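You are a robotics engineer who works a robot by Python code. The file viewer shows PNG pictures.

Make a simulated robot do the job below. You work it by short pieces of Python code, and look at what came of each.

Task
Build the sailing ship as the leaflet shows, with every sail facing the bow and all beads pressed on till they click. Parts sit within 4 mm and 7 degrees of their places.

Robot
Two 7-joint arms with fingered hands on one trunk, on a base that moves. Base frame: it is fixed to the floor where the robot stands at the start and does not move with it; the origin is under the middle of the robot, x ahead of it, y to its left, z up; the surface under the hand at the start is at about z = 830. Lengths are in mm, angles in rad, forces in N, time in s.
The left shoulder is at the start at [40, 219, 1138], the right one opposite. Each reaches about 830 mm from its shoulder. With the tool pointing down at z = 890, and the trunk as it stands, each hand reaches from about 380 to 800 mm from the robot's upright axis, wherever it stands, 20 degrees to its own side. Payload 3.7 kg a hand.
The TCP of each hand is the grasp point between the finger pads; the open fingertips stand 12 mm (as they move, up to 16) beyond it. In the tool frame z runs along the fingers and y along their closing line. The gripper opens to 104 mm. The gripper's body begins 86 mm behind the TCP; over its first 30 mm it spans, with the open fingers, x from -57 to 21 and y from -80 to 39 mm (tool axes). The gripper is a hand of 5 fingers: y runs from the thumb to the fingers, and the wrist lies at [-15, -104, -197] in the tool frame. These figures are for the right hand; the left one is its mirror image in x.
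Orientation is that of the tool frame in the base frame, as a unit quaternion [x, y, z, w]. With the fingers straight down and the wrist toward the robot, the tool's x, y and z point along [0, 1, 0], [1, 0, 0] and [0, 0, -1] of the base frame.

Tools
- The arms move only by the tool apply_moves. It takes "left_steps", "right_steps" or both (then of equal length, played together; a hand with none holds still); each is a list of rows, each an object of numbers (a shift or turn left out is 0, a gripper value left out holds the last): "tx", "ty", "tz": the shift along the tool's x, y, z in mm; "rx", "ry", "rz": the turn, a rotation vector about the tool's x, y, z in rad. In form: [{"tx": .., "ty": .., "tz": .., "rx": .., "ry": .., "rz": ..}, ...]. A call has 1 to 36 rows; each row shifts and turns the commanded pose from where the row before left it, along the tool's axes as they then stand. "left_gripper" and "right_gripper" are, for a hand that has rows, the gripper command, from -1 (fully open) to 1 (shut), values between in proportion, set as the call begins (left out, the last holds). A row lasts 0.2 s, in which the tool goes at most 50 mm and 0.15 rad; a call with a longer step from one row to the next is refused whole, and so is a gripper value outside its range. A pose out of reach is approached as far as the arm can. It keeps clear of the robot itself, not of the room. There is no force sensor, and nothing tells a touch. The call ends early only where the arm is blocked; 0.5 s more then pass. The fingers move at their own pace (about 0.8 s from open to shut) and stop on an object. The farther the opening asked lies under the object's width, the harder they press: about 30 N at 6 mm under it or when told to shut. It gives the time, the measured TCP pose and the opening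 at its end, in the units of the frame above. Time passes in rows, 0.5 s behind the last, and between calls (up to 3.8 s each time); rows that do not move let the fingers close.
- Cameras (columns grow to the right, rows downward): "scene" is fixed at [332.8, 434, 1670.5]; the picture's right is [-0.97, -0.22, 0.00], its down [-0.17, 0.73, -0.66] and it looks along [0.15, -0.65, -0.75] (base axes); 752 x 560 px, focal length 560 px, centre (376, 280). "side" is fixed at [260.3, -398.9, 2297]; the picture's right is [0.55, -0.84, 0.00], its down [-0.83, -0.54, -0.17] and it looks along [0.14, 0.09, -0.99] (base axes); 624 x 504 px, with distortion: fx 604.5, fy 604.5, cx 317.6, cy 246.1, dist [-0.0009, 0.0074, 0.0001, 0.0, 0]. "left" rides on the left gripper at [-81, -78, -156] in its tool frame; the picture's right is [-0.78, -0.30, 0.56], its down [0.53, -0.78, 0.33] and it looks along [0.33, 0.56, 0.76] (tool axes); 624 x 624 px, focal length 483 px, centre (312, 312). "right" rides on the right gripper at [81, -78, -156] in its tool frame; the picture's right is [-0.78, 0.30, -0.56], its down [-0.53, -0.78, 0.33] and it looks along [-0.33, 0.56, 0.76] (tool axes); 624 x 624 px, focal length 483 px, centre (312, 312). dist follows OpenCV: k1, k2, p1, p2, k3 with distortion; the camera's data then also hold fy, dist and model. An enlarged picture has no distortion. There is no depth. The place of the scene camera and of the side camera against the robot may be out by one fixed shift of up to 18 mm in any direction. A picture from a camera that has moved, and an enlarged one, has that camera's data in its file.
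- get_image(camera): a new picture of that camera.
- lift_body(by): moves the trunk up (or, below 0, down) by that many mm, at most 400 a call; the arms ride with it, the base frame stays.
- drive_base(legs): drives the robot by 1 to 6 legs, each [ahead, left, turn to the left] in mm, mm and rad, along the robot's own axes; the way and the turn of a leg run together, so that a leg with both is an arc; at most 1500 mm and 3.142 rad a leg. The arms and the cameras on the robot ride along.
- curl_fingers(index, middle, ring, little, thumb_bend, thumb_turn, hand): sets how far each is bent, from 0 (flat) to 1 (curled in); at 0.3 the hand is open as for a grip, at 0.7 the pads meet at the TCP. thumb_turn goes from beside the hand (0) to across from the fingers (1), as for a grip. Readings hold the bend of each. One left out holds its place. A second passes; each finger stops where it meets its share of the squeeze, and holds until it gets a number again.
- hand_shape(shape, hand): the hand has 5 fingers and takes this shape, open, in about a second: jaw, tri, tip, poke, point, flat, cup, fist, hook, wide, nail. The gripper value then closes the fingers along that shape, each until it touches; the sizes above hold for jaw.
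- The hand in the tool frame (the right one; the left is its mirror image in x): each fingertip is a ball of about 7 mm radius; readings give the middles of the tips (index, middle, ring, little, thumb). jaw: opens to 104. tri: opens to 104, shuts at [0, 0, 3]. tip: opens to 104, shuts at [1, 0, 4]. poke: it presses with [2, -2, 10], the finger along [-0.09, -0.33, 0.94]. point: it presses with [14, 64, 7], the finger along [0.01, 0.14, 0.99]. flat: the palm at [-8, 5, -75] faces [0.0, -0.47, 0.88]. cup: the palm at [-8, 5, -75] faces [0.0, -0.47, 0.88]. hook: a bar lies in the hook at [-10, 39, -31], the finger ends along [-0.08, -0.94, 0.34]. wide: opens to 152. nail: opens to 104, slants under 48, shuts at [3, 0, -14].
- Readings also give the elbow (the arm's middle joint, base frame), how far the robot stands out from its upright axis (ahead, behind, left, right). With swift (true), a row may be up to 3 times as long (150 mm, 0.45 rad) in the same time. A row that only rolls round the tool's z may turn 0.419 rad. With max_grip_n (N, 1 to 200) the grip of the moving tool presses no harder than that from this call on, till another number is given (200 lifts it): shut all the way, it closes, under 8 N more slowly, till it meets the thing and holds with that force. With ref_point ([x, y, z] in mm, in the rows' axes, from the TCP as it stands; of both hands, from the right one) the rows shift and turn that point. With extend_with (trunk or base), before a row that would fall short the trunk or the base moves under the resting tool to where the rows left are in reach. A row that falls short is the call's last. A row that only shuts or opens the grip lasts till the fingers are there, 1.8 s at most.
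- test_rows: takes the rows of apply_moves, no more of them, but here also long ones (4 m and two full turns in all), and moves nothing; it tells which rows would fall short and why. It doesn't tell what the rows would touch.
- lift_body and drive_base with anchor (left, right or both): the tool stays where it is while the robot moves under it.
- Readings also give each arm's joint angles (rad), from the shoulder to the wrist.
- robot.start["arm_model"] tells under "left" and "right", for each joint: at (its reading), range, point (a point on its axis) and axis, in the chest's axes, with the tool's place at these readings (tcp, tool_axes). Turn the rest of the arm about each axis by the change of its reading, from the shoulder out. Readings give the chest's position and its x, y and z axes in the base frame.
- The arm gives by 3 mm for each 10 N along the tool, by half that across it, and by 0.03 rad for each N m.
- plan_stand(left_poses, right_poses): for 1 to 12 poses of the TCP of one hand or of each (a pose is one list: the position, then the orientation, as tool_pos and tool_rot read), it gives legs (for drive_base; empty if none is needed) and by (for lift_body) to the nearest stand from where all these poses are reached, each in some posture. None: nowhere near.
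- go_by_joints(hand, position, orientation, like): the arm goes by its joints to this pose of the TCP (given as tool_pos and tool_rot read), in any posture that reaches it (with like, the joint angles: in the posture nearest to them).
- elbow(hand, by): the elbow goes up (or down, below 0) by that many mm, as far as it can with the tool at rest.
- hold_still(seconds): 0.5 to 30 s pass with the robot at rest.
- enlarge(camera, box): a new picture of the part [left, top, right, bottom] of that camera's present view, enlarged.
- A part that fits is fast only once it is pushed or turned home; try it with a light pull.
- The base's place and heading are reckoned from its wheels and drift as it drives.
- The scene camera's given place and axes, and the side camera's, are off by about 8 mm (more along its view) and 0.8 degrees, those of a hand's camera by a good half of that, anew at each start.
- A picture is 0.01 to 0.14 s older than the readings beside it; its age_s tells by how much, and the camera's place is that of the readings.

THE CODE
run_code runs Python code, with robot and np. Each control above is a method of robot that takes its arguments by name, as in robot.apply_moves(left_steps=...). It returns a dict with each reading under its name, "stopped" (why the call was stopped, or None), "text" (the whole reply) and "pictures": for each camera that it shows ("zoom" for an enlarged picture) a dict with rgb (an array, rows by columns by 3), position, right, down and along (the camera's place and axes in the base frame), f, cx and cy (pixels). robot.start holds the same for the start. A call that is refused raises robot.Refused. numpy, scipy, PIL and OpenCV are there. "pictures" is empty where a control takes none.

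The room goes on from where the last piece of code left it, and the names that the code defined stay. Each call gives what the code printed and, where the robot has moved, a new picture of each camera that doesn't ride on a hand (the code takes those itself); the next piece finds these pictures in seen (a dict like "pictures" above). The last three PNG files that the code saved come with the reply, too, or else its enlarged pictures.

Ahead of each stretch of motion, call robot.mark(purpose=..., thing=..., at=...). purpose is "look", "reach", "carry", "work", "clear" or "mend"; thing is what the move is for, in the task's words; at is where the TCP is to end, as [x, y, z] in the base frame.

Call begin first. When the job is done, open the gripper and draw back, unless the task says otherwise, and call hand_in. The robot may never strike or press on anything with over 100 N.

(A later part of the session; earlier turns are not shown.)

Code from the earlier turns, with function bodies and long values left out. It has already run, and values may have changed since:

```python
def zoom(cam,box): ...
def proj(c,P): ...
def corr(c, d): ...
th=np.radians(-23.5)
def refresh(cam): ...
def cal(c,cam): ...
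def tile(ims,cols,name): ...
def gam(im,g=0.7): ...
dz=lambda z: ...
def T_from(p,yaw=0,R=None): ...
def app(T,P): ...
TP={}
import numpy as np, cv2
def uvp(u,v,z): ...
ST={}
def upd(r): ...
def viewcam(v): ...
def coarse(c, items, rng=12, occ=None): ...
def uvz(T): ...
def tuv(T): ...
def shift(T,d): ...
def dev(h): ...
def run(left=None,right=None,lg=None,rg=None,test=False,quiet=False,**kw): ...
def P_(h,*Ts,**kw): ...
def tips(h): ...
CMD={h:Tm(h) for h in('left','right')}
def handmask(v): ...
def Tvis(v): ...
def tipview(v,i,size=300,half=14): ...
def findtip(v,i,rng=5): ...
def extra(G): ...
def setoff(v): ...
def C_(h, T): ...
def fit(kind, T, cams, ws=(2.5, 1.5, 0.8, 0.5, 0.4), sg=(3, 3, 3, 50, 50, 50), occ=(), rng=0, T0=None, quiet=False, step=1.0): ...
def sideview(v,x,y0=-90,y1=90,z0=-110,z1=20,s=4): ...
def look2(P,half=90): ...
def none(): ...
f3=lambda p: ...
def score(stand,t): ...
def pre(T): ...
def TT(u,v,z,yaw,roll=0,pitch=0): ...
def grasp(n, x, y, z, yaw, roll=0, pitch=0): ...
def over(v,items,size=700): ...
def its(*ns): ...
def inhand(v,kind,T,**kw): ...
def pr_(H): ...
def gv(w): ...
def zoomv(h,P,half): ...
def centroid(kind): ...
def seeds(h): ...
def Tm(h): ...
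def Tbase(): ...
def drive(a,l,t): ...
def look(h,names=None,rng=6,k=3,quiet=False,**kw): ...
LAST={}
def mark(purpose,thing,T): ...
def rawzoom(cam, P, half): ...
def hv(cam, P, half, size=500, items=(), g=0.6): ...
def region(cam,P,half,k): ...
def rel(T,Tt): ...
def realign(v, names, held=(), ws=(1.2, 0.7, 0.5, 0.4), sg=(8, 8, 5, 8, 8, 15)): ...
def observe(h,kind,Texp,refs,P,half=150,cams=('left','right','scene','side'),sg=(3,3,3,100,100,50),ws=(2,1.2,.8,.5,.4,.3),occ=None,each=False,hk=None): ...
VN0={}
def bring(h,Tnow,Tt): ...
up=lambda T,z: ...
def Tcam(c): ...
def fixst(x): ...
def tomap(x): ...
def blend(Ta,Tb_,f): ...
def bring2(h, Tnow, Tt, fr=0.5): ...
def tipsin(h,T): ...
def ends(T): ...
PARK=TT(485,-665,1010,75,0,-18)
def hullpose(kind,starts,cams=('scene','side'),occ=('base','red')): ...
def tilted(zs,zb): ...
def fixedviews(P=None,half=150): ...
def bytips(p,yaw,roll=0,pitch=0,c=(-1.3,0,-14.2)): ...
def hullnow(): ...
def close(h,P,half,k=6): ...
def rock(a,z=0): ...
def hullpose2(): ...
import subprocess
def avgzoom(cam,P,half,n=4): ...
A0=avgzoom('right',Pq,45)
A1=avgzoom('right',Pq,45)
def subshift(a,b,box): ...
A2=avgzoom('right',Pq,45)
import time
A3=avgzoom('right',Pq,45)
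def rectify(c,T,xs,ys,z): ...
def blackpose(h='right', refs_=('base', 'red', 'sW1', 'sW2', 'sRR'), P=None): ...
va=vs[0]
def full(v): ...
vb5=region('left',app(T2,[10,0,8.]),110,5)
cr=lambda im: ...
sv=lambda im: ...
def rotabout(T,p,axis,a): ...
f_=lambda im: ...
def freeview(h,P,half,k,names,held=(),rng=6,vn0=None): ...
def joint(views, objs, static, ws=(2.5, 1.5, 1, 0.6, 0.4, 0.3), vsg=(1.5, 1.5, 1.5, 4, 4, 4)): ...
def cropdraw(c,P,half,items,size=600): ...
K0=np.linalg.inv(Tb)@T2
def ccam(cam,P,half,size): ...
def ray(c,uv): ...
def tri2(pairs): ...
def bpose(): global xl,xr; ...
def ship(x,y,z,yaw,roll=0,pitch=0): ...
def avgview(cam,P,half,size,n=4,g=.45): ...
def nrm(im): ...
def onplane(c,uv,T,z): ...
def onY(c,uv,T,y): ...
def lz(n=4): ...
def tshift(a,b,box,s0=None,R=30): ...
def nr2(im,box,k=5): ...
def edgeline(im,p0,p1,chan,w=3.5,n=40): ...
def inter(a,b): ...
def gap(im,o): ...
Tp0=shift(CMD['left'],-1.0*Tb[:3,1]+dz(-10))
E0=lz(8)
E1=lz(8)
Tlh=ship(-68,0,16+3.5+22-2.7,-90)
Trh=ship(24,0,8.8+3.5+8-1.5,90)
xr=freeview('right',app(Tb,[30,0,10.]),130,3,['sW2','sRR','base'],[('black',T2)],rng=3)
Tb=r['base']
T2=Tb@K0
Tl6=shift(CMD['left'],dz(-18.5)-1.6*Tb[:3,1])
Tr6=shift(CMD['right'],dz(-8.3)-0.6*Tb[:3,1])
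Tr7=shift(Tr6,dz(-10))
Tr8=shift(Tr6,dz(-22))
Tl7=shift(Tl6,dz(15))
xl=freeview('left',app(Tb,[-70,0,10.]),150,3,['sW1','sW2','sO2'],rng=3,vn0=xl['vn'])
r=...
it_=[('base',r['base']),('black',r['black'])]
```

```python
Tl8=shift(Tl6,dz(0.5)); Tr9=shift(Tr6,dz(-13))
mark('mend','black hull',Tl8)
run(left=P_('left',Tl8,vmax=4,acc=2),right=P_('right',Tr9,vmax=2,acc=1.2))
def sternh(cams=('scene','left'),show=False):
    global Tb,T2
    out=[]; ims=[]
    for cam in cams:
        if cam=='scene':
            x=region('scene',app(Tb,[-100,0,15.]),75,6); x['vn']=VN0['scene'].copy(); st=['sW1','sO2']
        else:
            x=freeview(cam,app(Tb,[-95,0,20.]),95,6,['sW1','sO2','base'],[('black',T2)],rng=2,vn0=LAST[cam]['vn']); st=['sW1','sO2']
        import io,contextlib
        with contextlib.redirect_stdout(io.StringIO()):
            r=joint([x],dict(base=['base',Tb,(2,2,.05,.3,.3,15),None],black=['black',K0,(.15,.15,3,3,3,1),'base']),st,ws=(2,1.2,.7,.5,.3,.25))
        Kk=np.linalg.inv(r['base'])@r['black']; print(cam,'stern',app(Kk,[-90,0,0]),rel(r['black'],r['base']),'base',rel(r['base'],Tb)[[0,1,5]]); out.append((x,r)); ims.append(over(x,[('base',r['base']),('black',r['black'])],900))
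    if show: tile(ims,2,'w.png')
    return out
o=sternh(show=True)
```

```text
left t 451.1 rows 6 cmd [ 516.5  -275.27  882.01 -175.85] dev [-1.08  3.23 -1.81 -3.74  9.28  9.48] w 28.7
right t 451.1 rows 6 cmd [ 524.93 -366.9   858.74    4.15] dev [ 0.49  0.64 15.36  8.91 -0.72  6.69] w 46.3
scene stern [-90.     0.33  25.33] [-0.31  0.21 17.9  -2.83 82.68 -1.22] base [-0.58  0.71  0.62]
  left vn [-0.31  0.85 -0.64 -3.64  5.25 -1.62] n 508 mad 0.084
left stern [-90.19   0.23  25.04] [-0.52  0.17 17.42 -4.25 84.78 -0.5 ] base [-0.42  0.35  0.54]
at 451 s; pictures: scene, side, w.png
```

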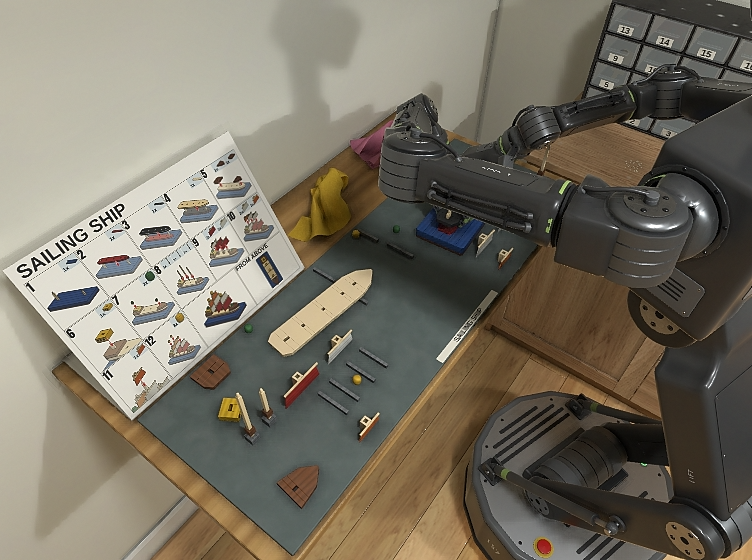

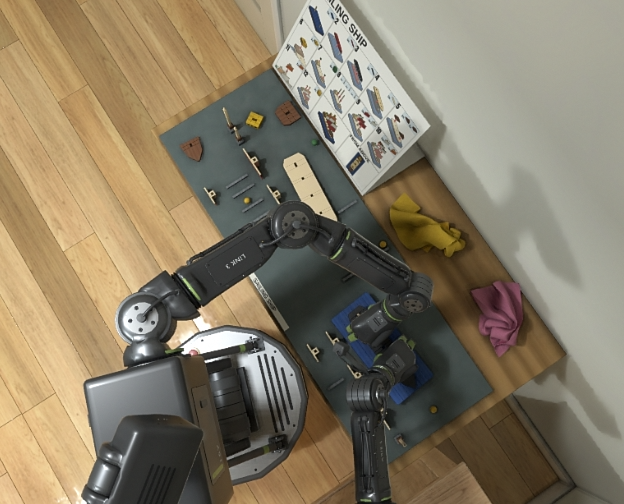

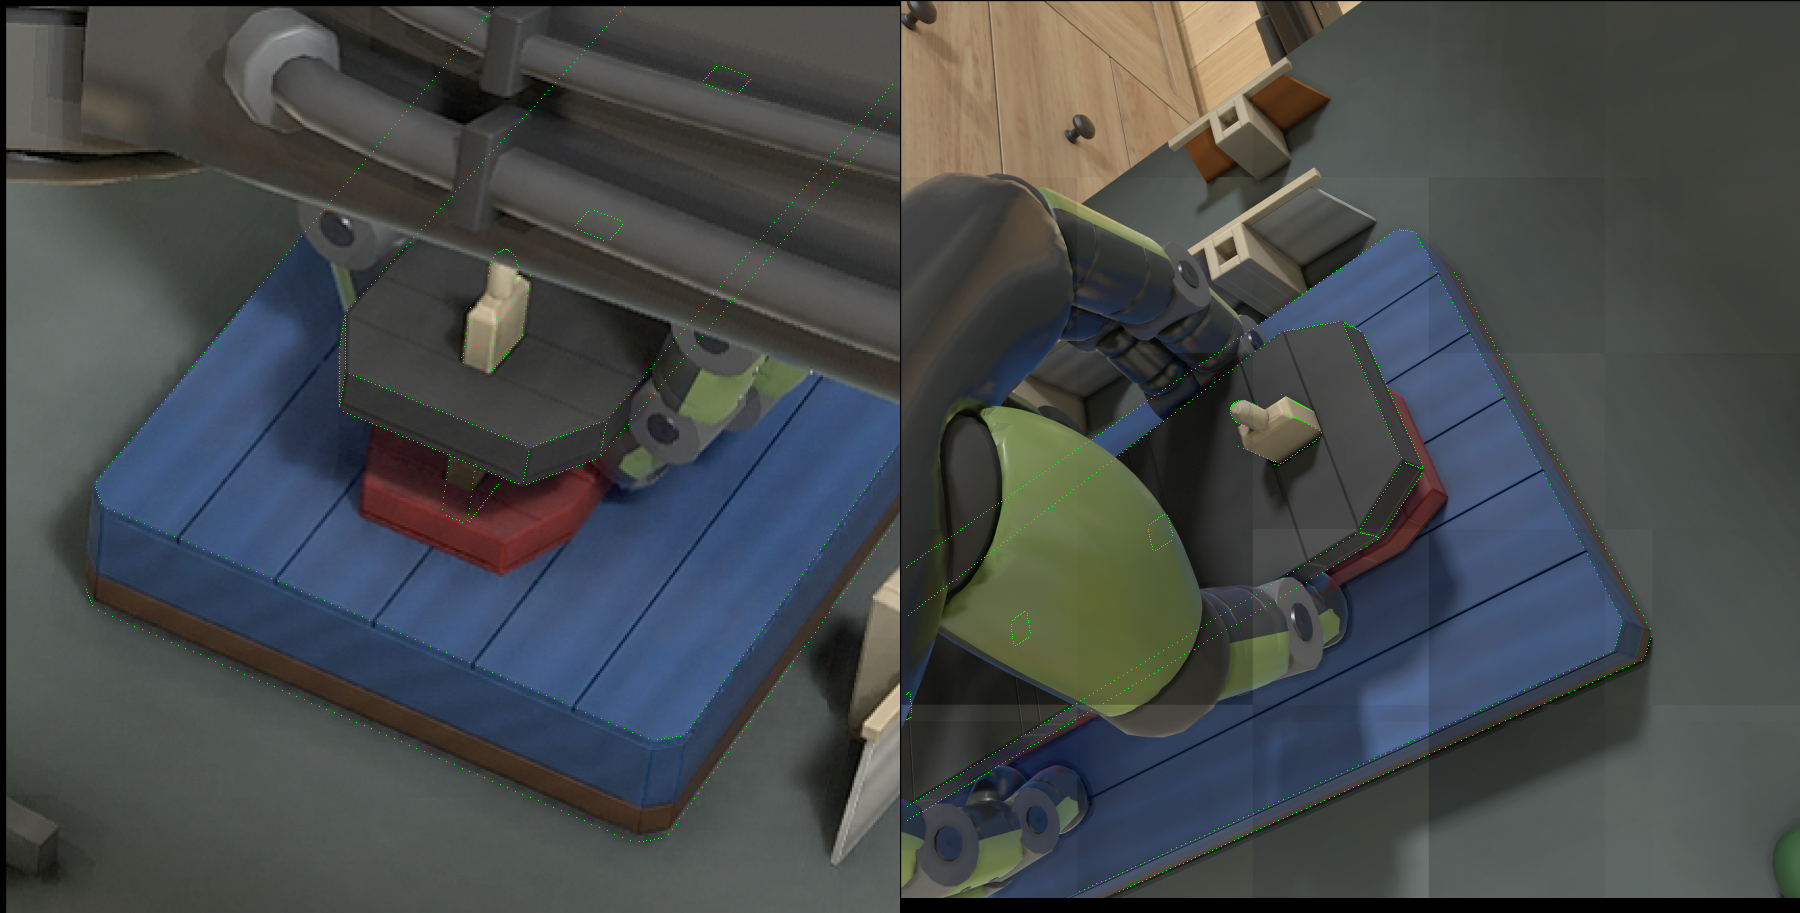

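```python
Tb=o[1][1]['base']; TP['base']=Tb; TP['red']=Tb.copy(); T2=Tb@K0
b_=refresh('scene'); uv=proj(corr(cal(b_,'scene'),VN0['scene']),app(Tb,[-108,0,12.])); SB=[int(uv[0]-31.5*2),int(uv[1]-23.5*2),int(uv[0]-31.5*2)+126,int(uv[1]-23.5*2)+94]
def sz(n=8): return np.mean([zoom('scene',SB)['rgb'].astype(np.float32) for i in range(n)],0)
F0=sz()
Tw=shift(Tl6,dz(8.6))
mark('mend','black hull',Tw)
run(left=[CMD['left']],lg=gv(56))
run(left=P_('left',Tw,vmax=5,acc=3))
run(left=[CMD['left']],lg=1,max_grip_n=30); print(tips('left')[[0,1,4]])
pw=app(T2,[-68,0,4.]); seq=[]
for k in range(24):
    s=np.sin(k*np.pi/2+np.pi/4)*np.sqrt(2); env=min(1,(k+1)/3,(24-k)/3)
    T=shift(Tw,dz(-4*env))
    if k<8: T=rotabout(T,pw,Tb[:3,0],0.07*s*env)
    elif k<16: T=shift(T,Tb[:3,1]*2.2*s*env)
    else: T=shift(T,Tb[:3,0]*2.5*s*env)
    seq.append(T)
seq.append(shift(Tw,dz(-2)))
run(left=seq); print(tips('left')[[0,1,4]],dev('right'))
F1=sz()
d=np.clip(128+3*(F1-F0),0,255).astype(np.uint8)
tile([gam(F1.astype(np.uint8),.5),d],2,'w.png')
```

```text
left t 452.6 rows 1 cmd [ 516.5  -275.27  882.01 -175.85] dev [-2.32  2.58  2.59 -3.06  6.53  9.48] w 57.7
left t 453.7 rows 3 cmd [ 516.5  -275.27  890.11 -175.85] dev [-2.15  1.68  0.89 -2.03  8.24 11.11] w 57.4
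left t 455.2 rows 1 cmd [ 516.5  -275.27  890.11 -175.85] dev [-1.43  0.79  2.09 -0.32  7.21  9.48] w 36.3
[[ -9.6  26.7   4.4]
 [  8.9  26.1   4.5]
 [  0.6 -30.7   3.2]]
left t 460.6 rows 25 cmd [ 516.5  -275.27  888.11 -175.85] dev [-1.74  2.51 -4.41 -0.32  7.21  9.48] w 31.3
[[ -7.6  21.2   3.3]
 [  8.8  19.4   1.7]
 [ -0.5 -24.9   2.1]] [ 2.76  1.19 17.76 10.27 -6.21  5.07]
at 461 s; pictures: scene, side, w.png
```

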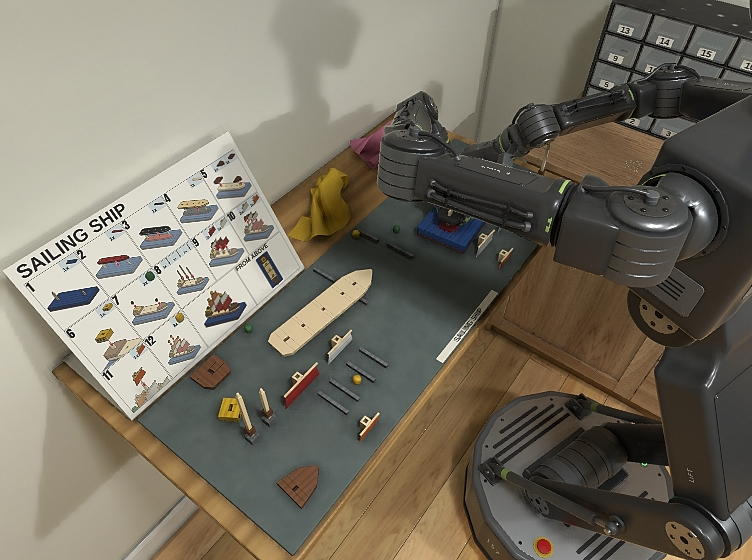

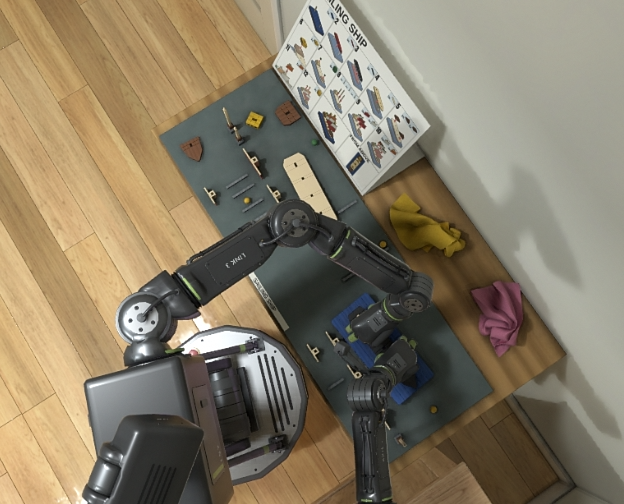

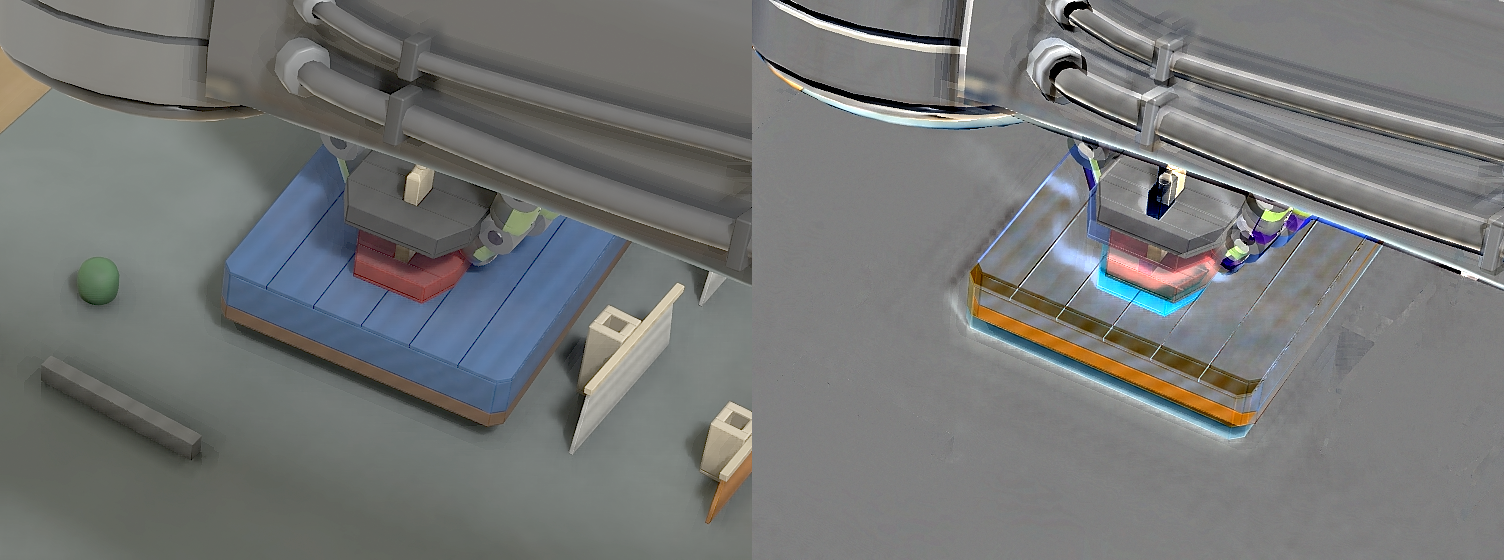

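```python
mark('mend','black hull',Tl6)
run(left=P_('left',shift(Tl6,dz(-2)),vmax=3,acc=2))
run(left=[CMD['left']],lg=gv(58))
F1=sz()
for n,b in dict(baseL=(215,250,270,335),baseR=(480,370,530,440),post=(398,165,440,205),blkL=(338,195,375,245),blkR=(420,235,465,275),red=(410,285,450,320)).items(): print(n,tshift(F0,F1,b,R=15))
d=np.clip(128+3*(F1-F0),0,255).astype(np.uint8)
tile([gam(F1.astype(np.uint8),.5),d],2,'w.png')
```

```text
left t 461.6 rows 4 cmd [ 516.5  -275.27  879.51 -175.85] dev [-1.54  3.04 -2.11 -3.74  9.28  5.07] w 31.7
left t 463.1 rows 1 cmd [ 516.5  -275.27  879.51 -175.85] dev [-2.7   1.44  1.09 -2.39  3.78  9.48] w 58.6
baseL [6.01 3.42]
baseR [8.14 0.74]
post [6.74 0.4 ]
blkL [6.46 2.12]
blkR [13.82 -3.  ]
red [6.81 1.45]
at 463 s; pictures: scene, side, w.png
```

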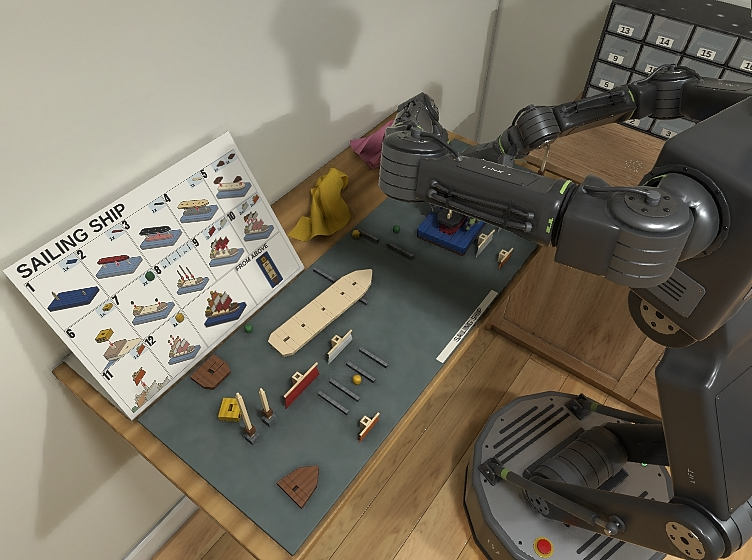

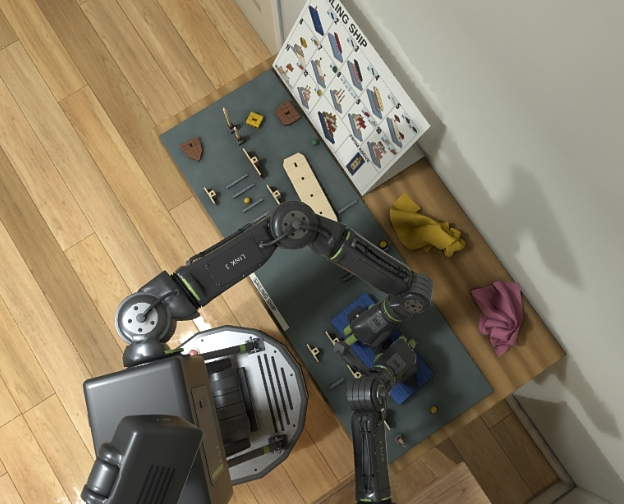

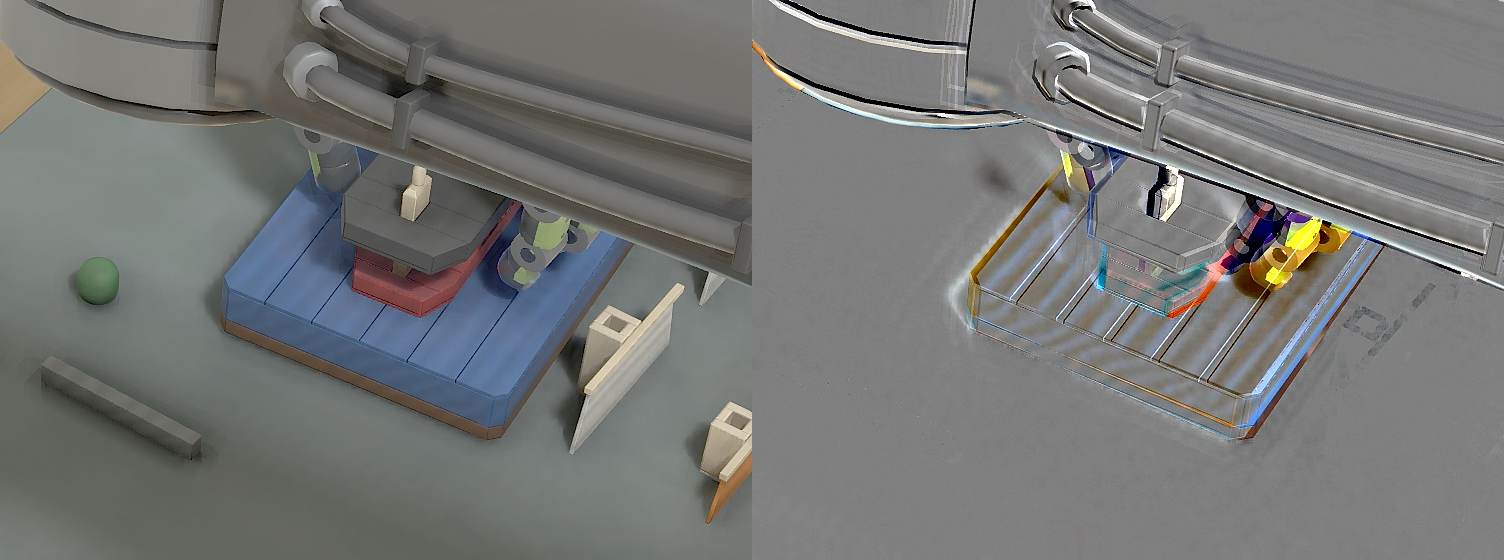

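```python
Tb=shift(Tb,-2.2*Tb[:3,1]); TP['base']=Tb; T2=Tb@K0
o=sternh(); Tb=o[1][1]['base']; TP['base']=Tb; TP['red']=Tb.copy(); T2=Tb@K0
o=sternh(show=True); print(dev('right'),tips('right')[[0,1,4]])
```

```text
scene stern [-90.     0.3   25.29] [-0.31  0.19 17.8  -2.96 83.27 -1.16] base [ 0.25  1.96 17.18]
  left vn [ 1.66 -0.55 -0.15 -1.83 -2.23  0.22] n 454 mad 0.067
left stern [-90.16   0.26  25.23] [-0.45  0.11 18.   -2.65 80.36 -1.58] base [ 0.45  1.75 18.29]
scene stern [-90.     0.3   25.29] [-0.31  0.19 17.8  -2.94 83.3  -1.16] base [-0.2   0.39  0.7 ]
  left vn [ 0.73 -0.14 -0.58 -0.66  1.55 -1.57] n 541 mad 0.044
left stern [-90.18   0.27  25.18] [-0.5   0.2  17.57 -4.28 84.59 -0.64] base [-0.04  0.1   1.2 ]
[ 1.18  2.57 15.06 10.27 -6.21  6.69] [[  9.4  30.7   3.8]
 [ -9.2  30.3   4.5]
 [ -1.1 -31.6   3.1]]
at 463 s; pictures: w.png
```

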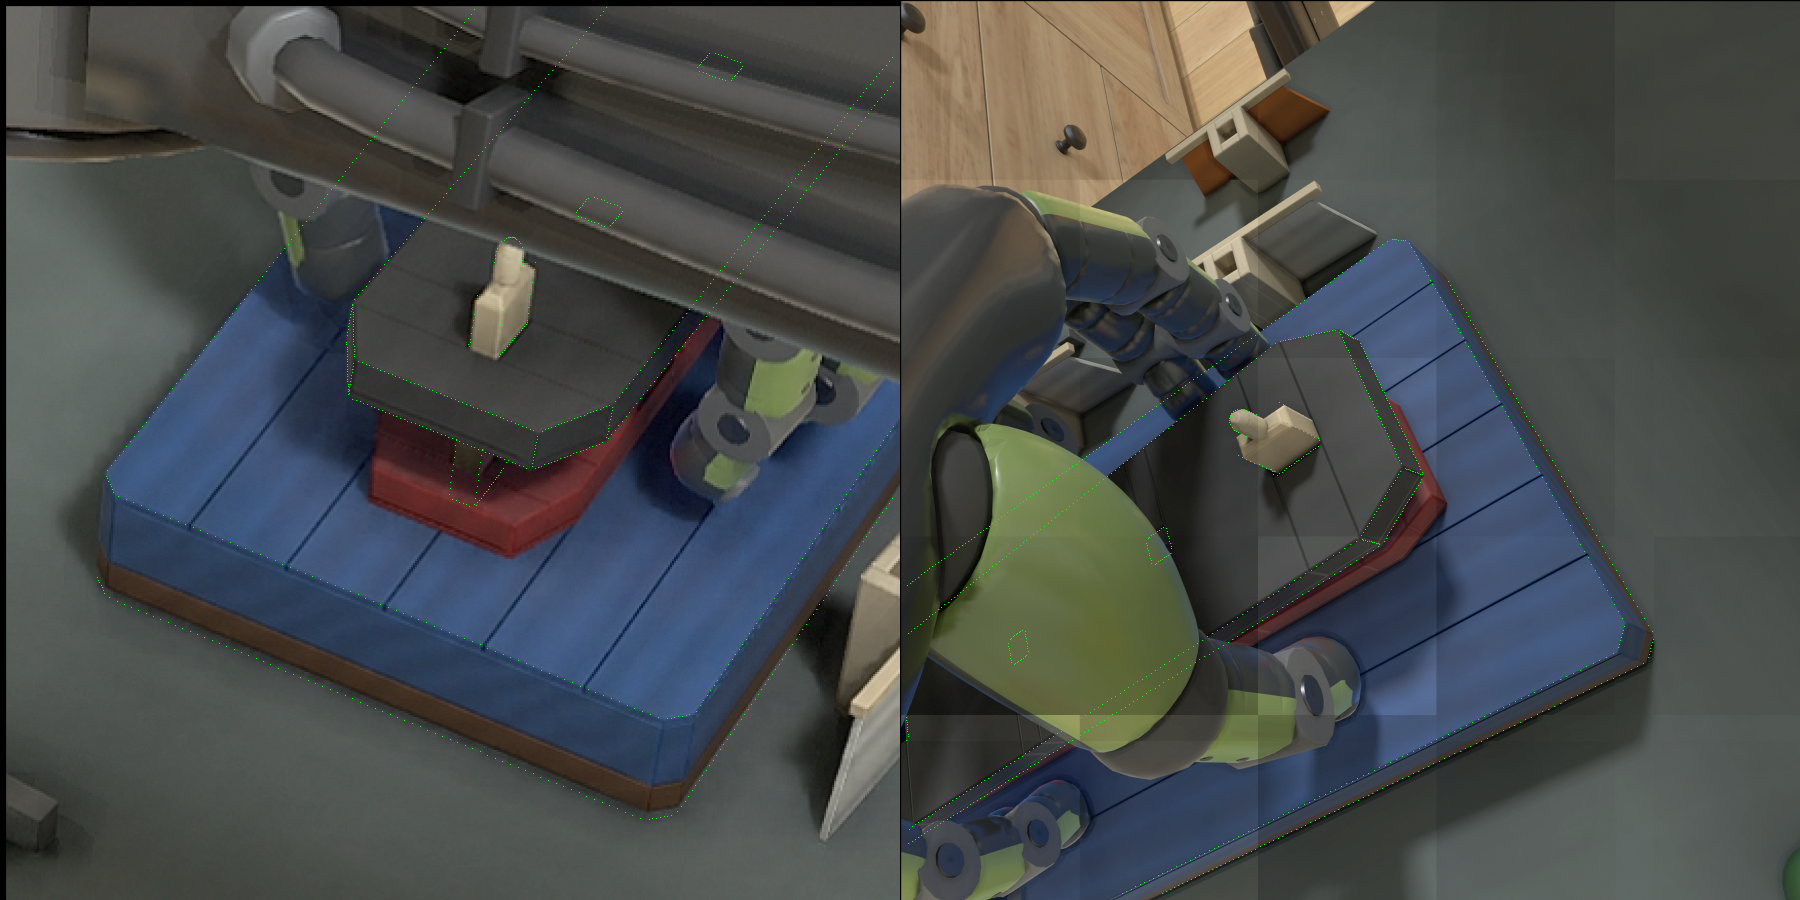

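```python
Tb_old=T_from(uvp(521.6,-373.3,861.3),np.radians(-88.0)+th)
PARK2=Tb@np.linalg.inv(Tb_old)@PARK; print(tuv(PARK2))
Tl9=TT(560,-150,975,-100)
mark('clear','black hull',PARK2)
run(right=P_('right',shift(Tr6,dz(2)),vmax=6,acc=4),rg=gv(62))
run(left=P_('left',shift(CMD['left'],dz(60)),Tl9,vmax=40,wmax=.14,acc=12,rnd=15),
    right=P_('right',shift(Tr6,dz(75)),TT(518,-465,1000,24),PARK2,vmax=40,wmax=.14,acc=12,rnd=25))
Pm=app(Tb,[0,0,40.])
xr=freeview('right',Pm,150,5,['sW1','sW2','sO2','sRR','yR','gM'],rng=4); LAST['right']=xr; setoff(xr)
r=joint([xr],dict(base=['base',Tb,(2,2,.05,.3,.3,15),None],black=['black',K0,(.2,.2,3,20,20,2),'base']),['sW1','sW2','sO2','sRR','yR','gM'],ws=(2,1.2,.7,.5,.3))
Tb=r['base']; TP['base']=Tb; TP['red']=Tb.copy(); T2=Tb@K0; print(uvz(Tb),rel(r['black'],Tb))
for i in range(2): hullpose2()
tile([over(xr,[('base',Tb),('black',T2)],1000)],1,'w.png')
```

```text
[ 505.09 -636.22 1010.05   78.6 ]
right t 464.6 rows 4 cmd [ 524.93 -366.9   873.74    4.15] dev [-0.64  0.47  1.86  2.07  3.42  3.91] w 61.7
left t 468.1 rows 15 cmd [ 560. -150.  975. -100.] dev [-1.64  1.42  1.   -3.16  9.69  8.86] w 58.6
right t 468.1 rows 15 cmd [ 505.09 -636.22 1010.05   78.6 ] dev [-0.28  0.38  1.95  3.95  0.18  0.42] w 62.8
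  right vn [ 1.51  2.14  0.28  3.56 -0.13 -0.71] n 737 mad 0.055
base d [-0.21  0.11 -0.01 -0.02 -0.01 -0.13] sd [0.11 0.05 0.05 0.29 0.28 0.52]
black d [-0.04 -0.04  0.14  0.53 -3.13 -0.53] sd [0.18 0.1  0.17 3.72 1.   0.81]
[ 523.41 -342.64  861.22  -84.41] [-0.32  0.16 18.18 -2.48 80.15 -1.7 ]
  right vn [ 1.53  2.05  0.11  3.39  0.01 -0.92] n 847 mad 0.073
425 [-0.33  0.19 18.17 -1.81 80.13 -1.78] [25.38 11.61]
  right vn [ 1.49  2.06  0.12  3.42  0.09 -0.95] n 877 mad 0.068
426 [-0.33  0.19 18.17 -2.03 80.19 -1.77] [25.38 11.6 ]
at 468 s; pictures: scene, side, w.png
```

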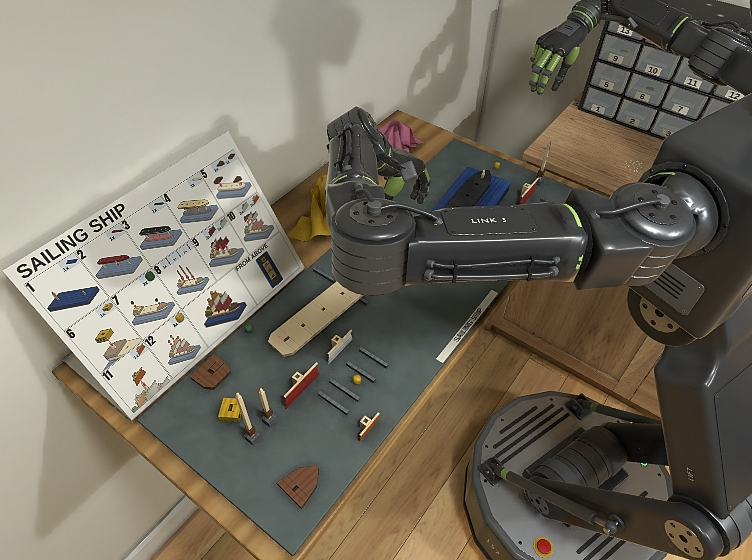

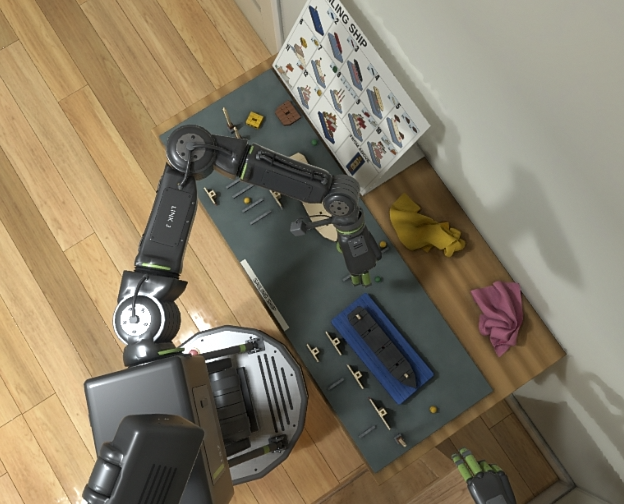

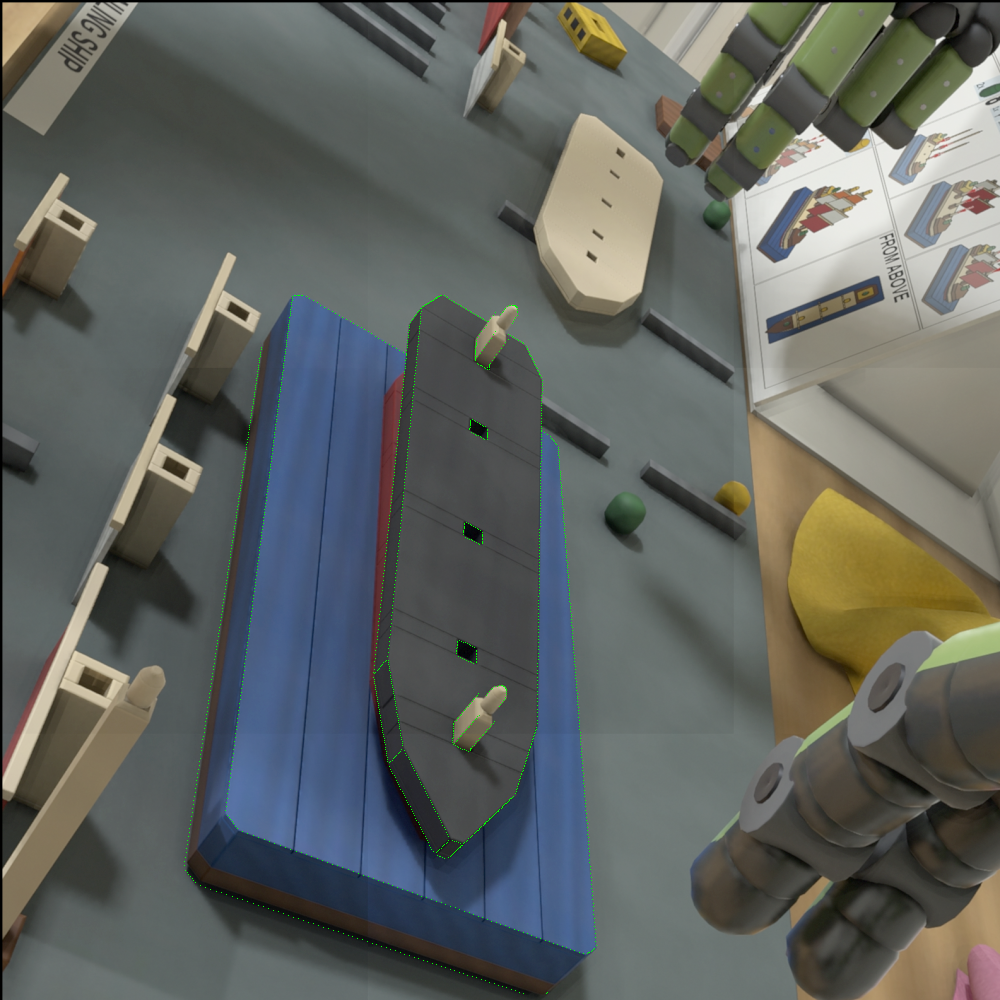

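```python
b_=refresh('right'); cR=corr(cal(b_,'right'),xr['vn'])
def boxat(c,P,h=52): uv=proj(c,P); x,y=int(np.clip(uv[0]-h,0,624-2*h)),int(np.clip(uv[1]-h,0,624-2*h)); return [x,y,x+2*h,y+2*h]
RB=[boxat(cR,app(T2,[-85,-8,8.])),boxat(cR,app(T2,[92,-3,8.]))]
def rz(n=6): return [np.mean([zoom('right',b)['rgb'].astype(np.float32) for i in range(n)],0) for b in RB]
G0=rz(); t0=time.time()
r_=upd(robot.hold_still(seconds=30)); print(time.time()-t0,ST['time'])
G1=rz()
tile([gam(G1[0].astype(np.uint8),.5),np.clip(128+8*(G1[0]-G0[0]),0,255).astype(np.uint8),gam(G1[1].astype(np.uint8),.5),np.clip(128+8*(G1[1]-G0[1]),0,255).astype(np.uint8)],2,'w.png')
```

```text
59.50051140785217 498.1
at 498 s; pictures: scene, side, w.png
```

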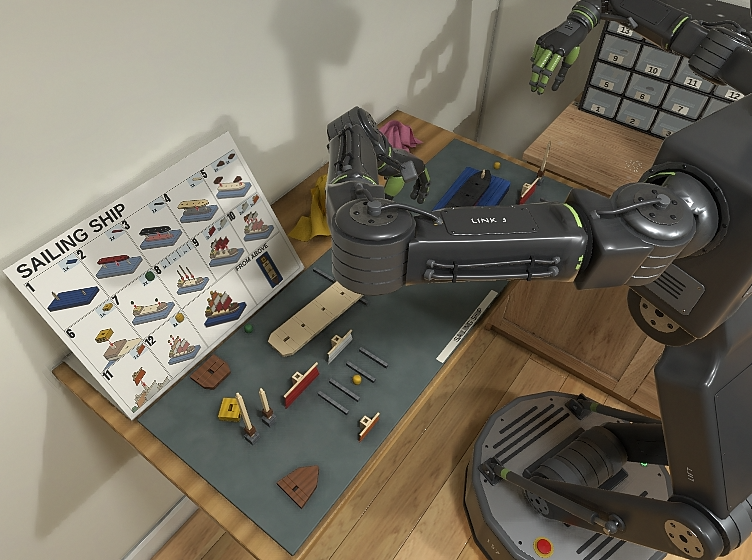

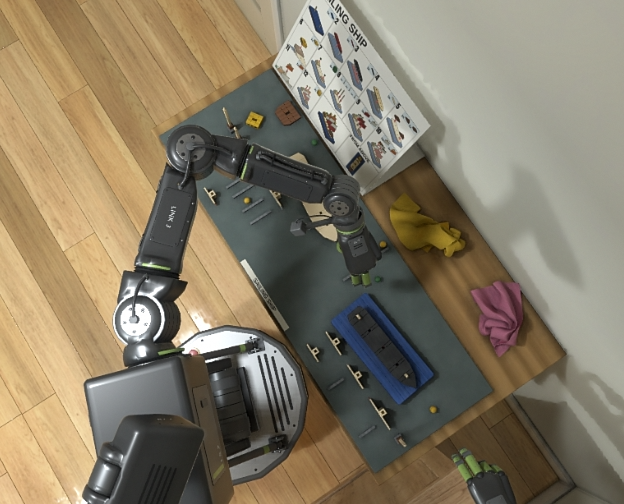

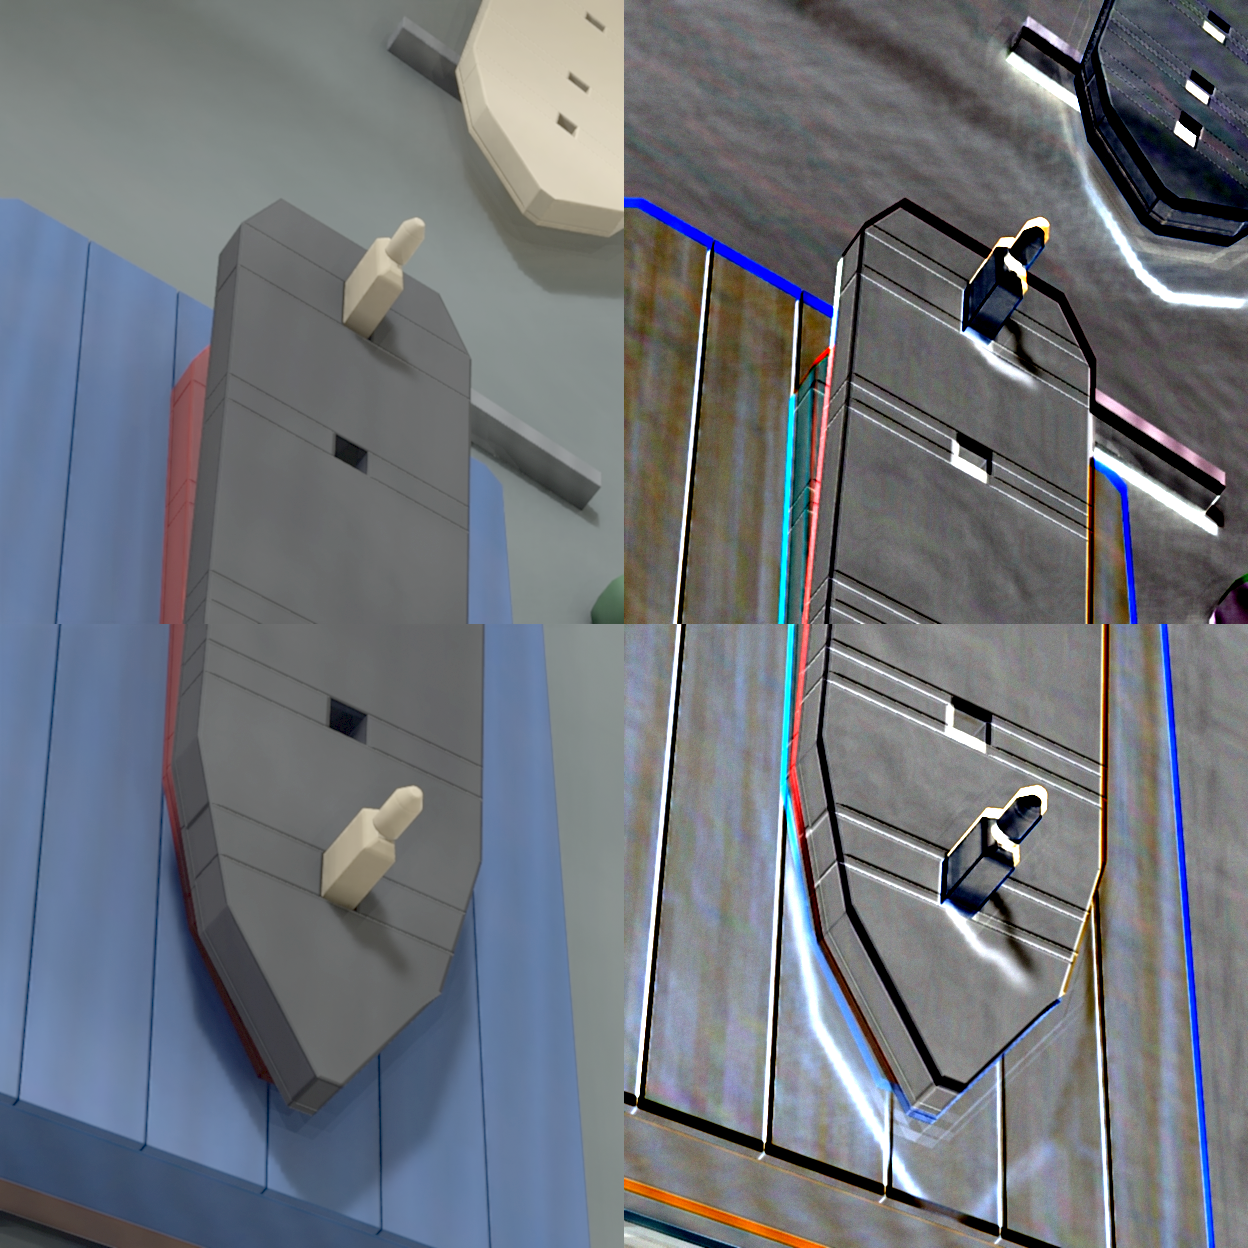

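```python
def tiltnow(n=2):
    global xr
    out=[]
    for i in range(n):
        xr=freeview_q('right',Pm,150,6,['sW1','sW2','sO2','sRR','yR','gM','base'],[('black',T2)],rng=2,vn0=xr['vn'])
        with contextlib.redirect_stdout(io.StringIO()):
            r=joint([xr],dict(base=['base',Tb,(.5,.5,.05,.3,.3,3),None],black=['black',K0,(.15,.15,3,20,20,2),'base']),['sW1','sW2','sO2','sRR','yR','gM'],ws=(1.2,.7,.5,.3,.25))
        Kk=np.linalg.inv(r['base'])@r['black']; print(ST['time'],rel(r['black'],r['base']),app(Kk,[[-90,0,0],[82,0,0]])[:,2])
    return r
import io,contextlib
def freeview_q(*a,**k):
    with contextlib.redirect_stdout(io.StringIO()): return freeview(*a,**k)
r=tiltnow()
G0=G1; r_=upd(robot.hold_still(seconds=30)); G1=rz(); r=tiltnow()
BXS=[dict(post=(335,225,430,300),hole=(320,420,385,490),corner=(205,190,300,275),base=(0,185,110,270),redc=(160,335,208,410)),dict(post=(340,150,435,240),hole=(315,60,385,130),tip=(275,440,360,500),base=(120,500,300,590))]
def shifts(G0,G1):
    for k in(0,1): print({n:np.round(tshift(G0[k],G1[k],b,R=14)*1000).astype(int).tolist() for n,b in BXS[k].items()})
shifts(G0,G1)
tile([np.clip(128+8*(G1[k]-G0[k]),0,255).astype(np.uint8) for k in(0,1)],2,'w.png')
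```

```text
498.1 [-0.3   0.17 18.18 -1.71 80.34 -1.66] [25.41 11.6 ]
498.1 [-0.31  0.17 18.18 -1.73 80.34 -1.68] [25.41 11.6 ]
528.1 [-0.31  0.17 18.18 -1.89 80.34 -1.72] [25.41 11.6 ]
528.1 [-0.31  0.17 18.18 -1.85 80.35 -1.7 ] [25.41 11.6 ]
{'post': [-16, 24], 'hole': [-60, 25], 'corner': [-14, 11], 'base': [-24, 50], 'redc': [-20, -10]}
{'post': [-43, 33], 'hole': [-35, 12], 'tip': [-30, 28], 'base': [-39, 16]}
at 528 s; pictures: scene, side, w.png
```

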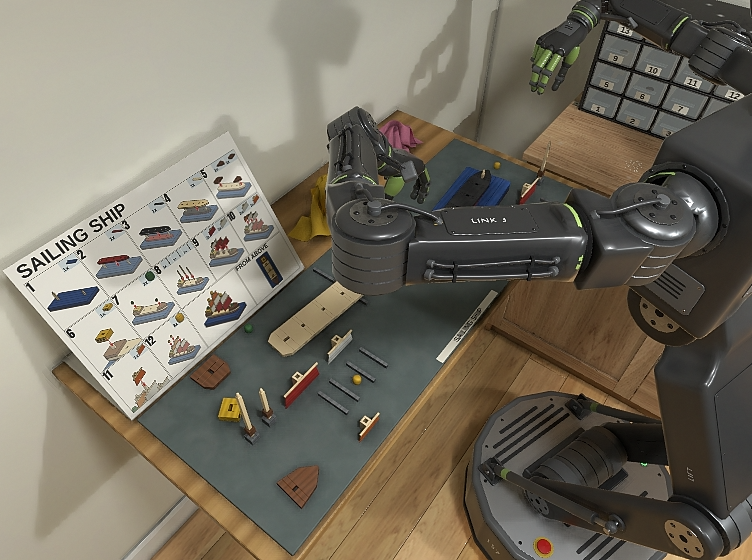

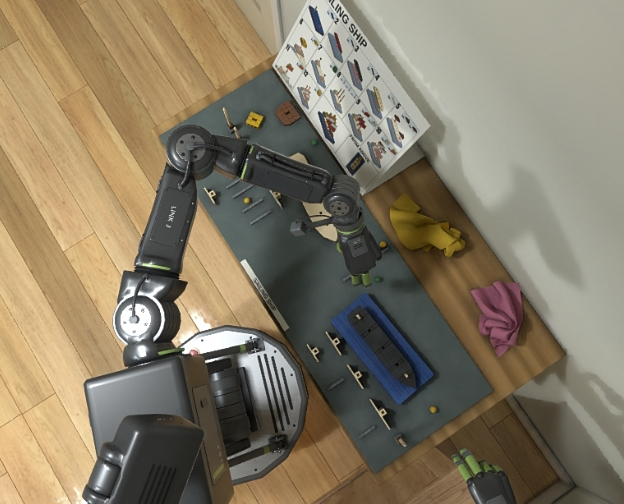

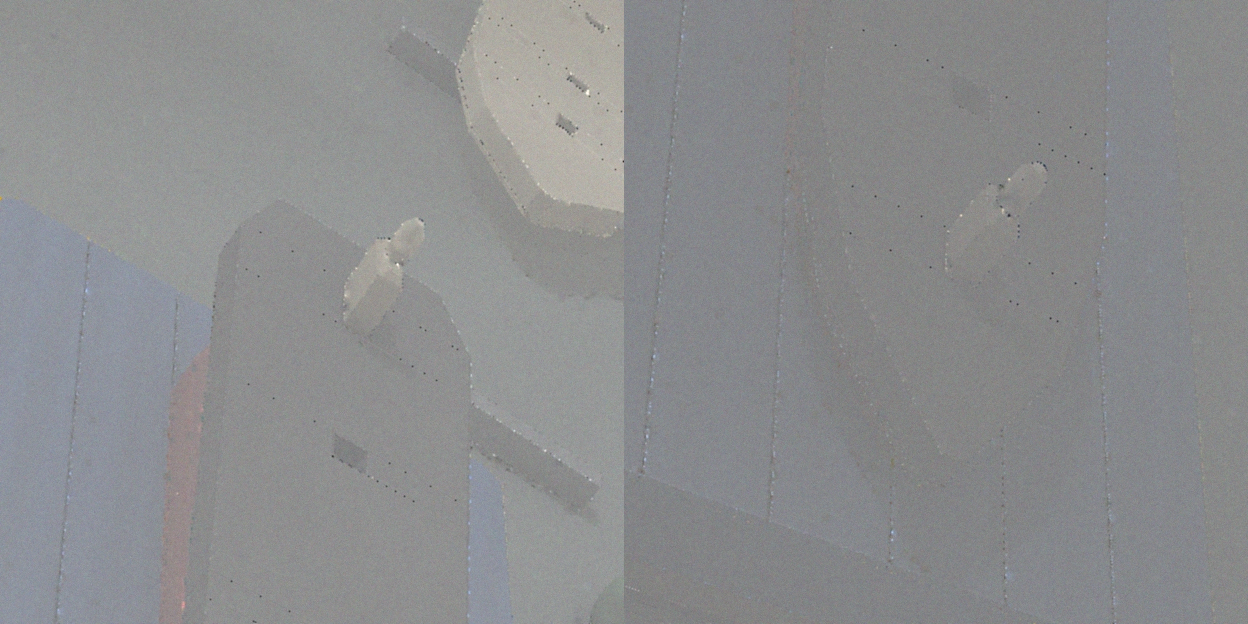

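```python
def refit(v,Tb0,static,label,ws=(2,1.2,.7,.5,.3,.25),psg=(.15,.15,3,3,3,1),K=None):
    v=dict(v); v.pop('_f',None)
    if 'avg' in v: v['rgb']=v['avg'].astype(np.uint8)
    v['vn']=v.get('vn',np.zeros(6)).copy(); K=K0 if K is None else K
    s,z=coarse(viewcam(v),[('base',Tb0),('black',Tb0@K)],4,[('black',Tb0@K)]); v['vn'][:2]-=s
    with contextlib.redirect_stdout(io.StringIO()):
        r=joint([v],dict(base=['base',Tb0,(.5,.5,.05,.3,.3,3),None],black=['black',K,psg,'base']),static,ws=ws,vsg=(3,3,3,4,4,4))
    Kk=np.linalg.inv(r['base'])@r['black']; print(label,rel(r['black'],r['base']),app(Kk,[[-90,0,0],[82,0,0]])[:,2]); return v,r
An=avgzoom('right',app(T2,[-55,-15,4.]),45)
ims=[]
for lab,v,T in(('t132',A0,Tb_old),('t138',A1,Tb_old),('t144',A2,Tb_old),('t154',A3,Tb_old),('now',An,Tb)):
    v_,r_=refit(v,T,[],lab); ims.append(over(v_,[('base',r_['base']),('black',r_['black'])],600))
for lab,v,T in(('left t188',va,Tb_old),('left t193',vb5,Tb_old)):
    v=dict(v); v['vn']=np.zeros(6); v_,r_=refit(v,T,['sW2','sRR'],lab,psg=(.15,.15,3,3,20,1))
tile(ims[2:],3,'w.png')
```

```text
t132 [-0.27  0.16 18.37 -1.36 82.93 -1.26] [25.83 11.58]
Traceback (most recent call last):
  File "code146", line 12, in <module>
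    v_,r_=refit(v,T,[],lab); ims.append(over(v_,[('base',r_['base']),('black',r_['black'])],600))
                                        ~~~~^^^^^^^^^^^^^^^^^^^^^^^^^^^^^^^^^^^^^^^^^^^^^^^^^^^^
  File "code30", line 10, in over
    for k in('f','fy','cx','cy'): n[k]=c[k]*s
                                       ~^^^
KeyError: 'fy'
at 528 s; pictures: 2525_zoom.png, 2526_zoom.png, 2527_zoom.png
```

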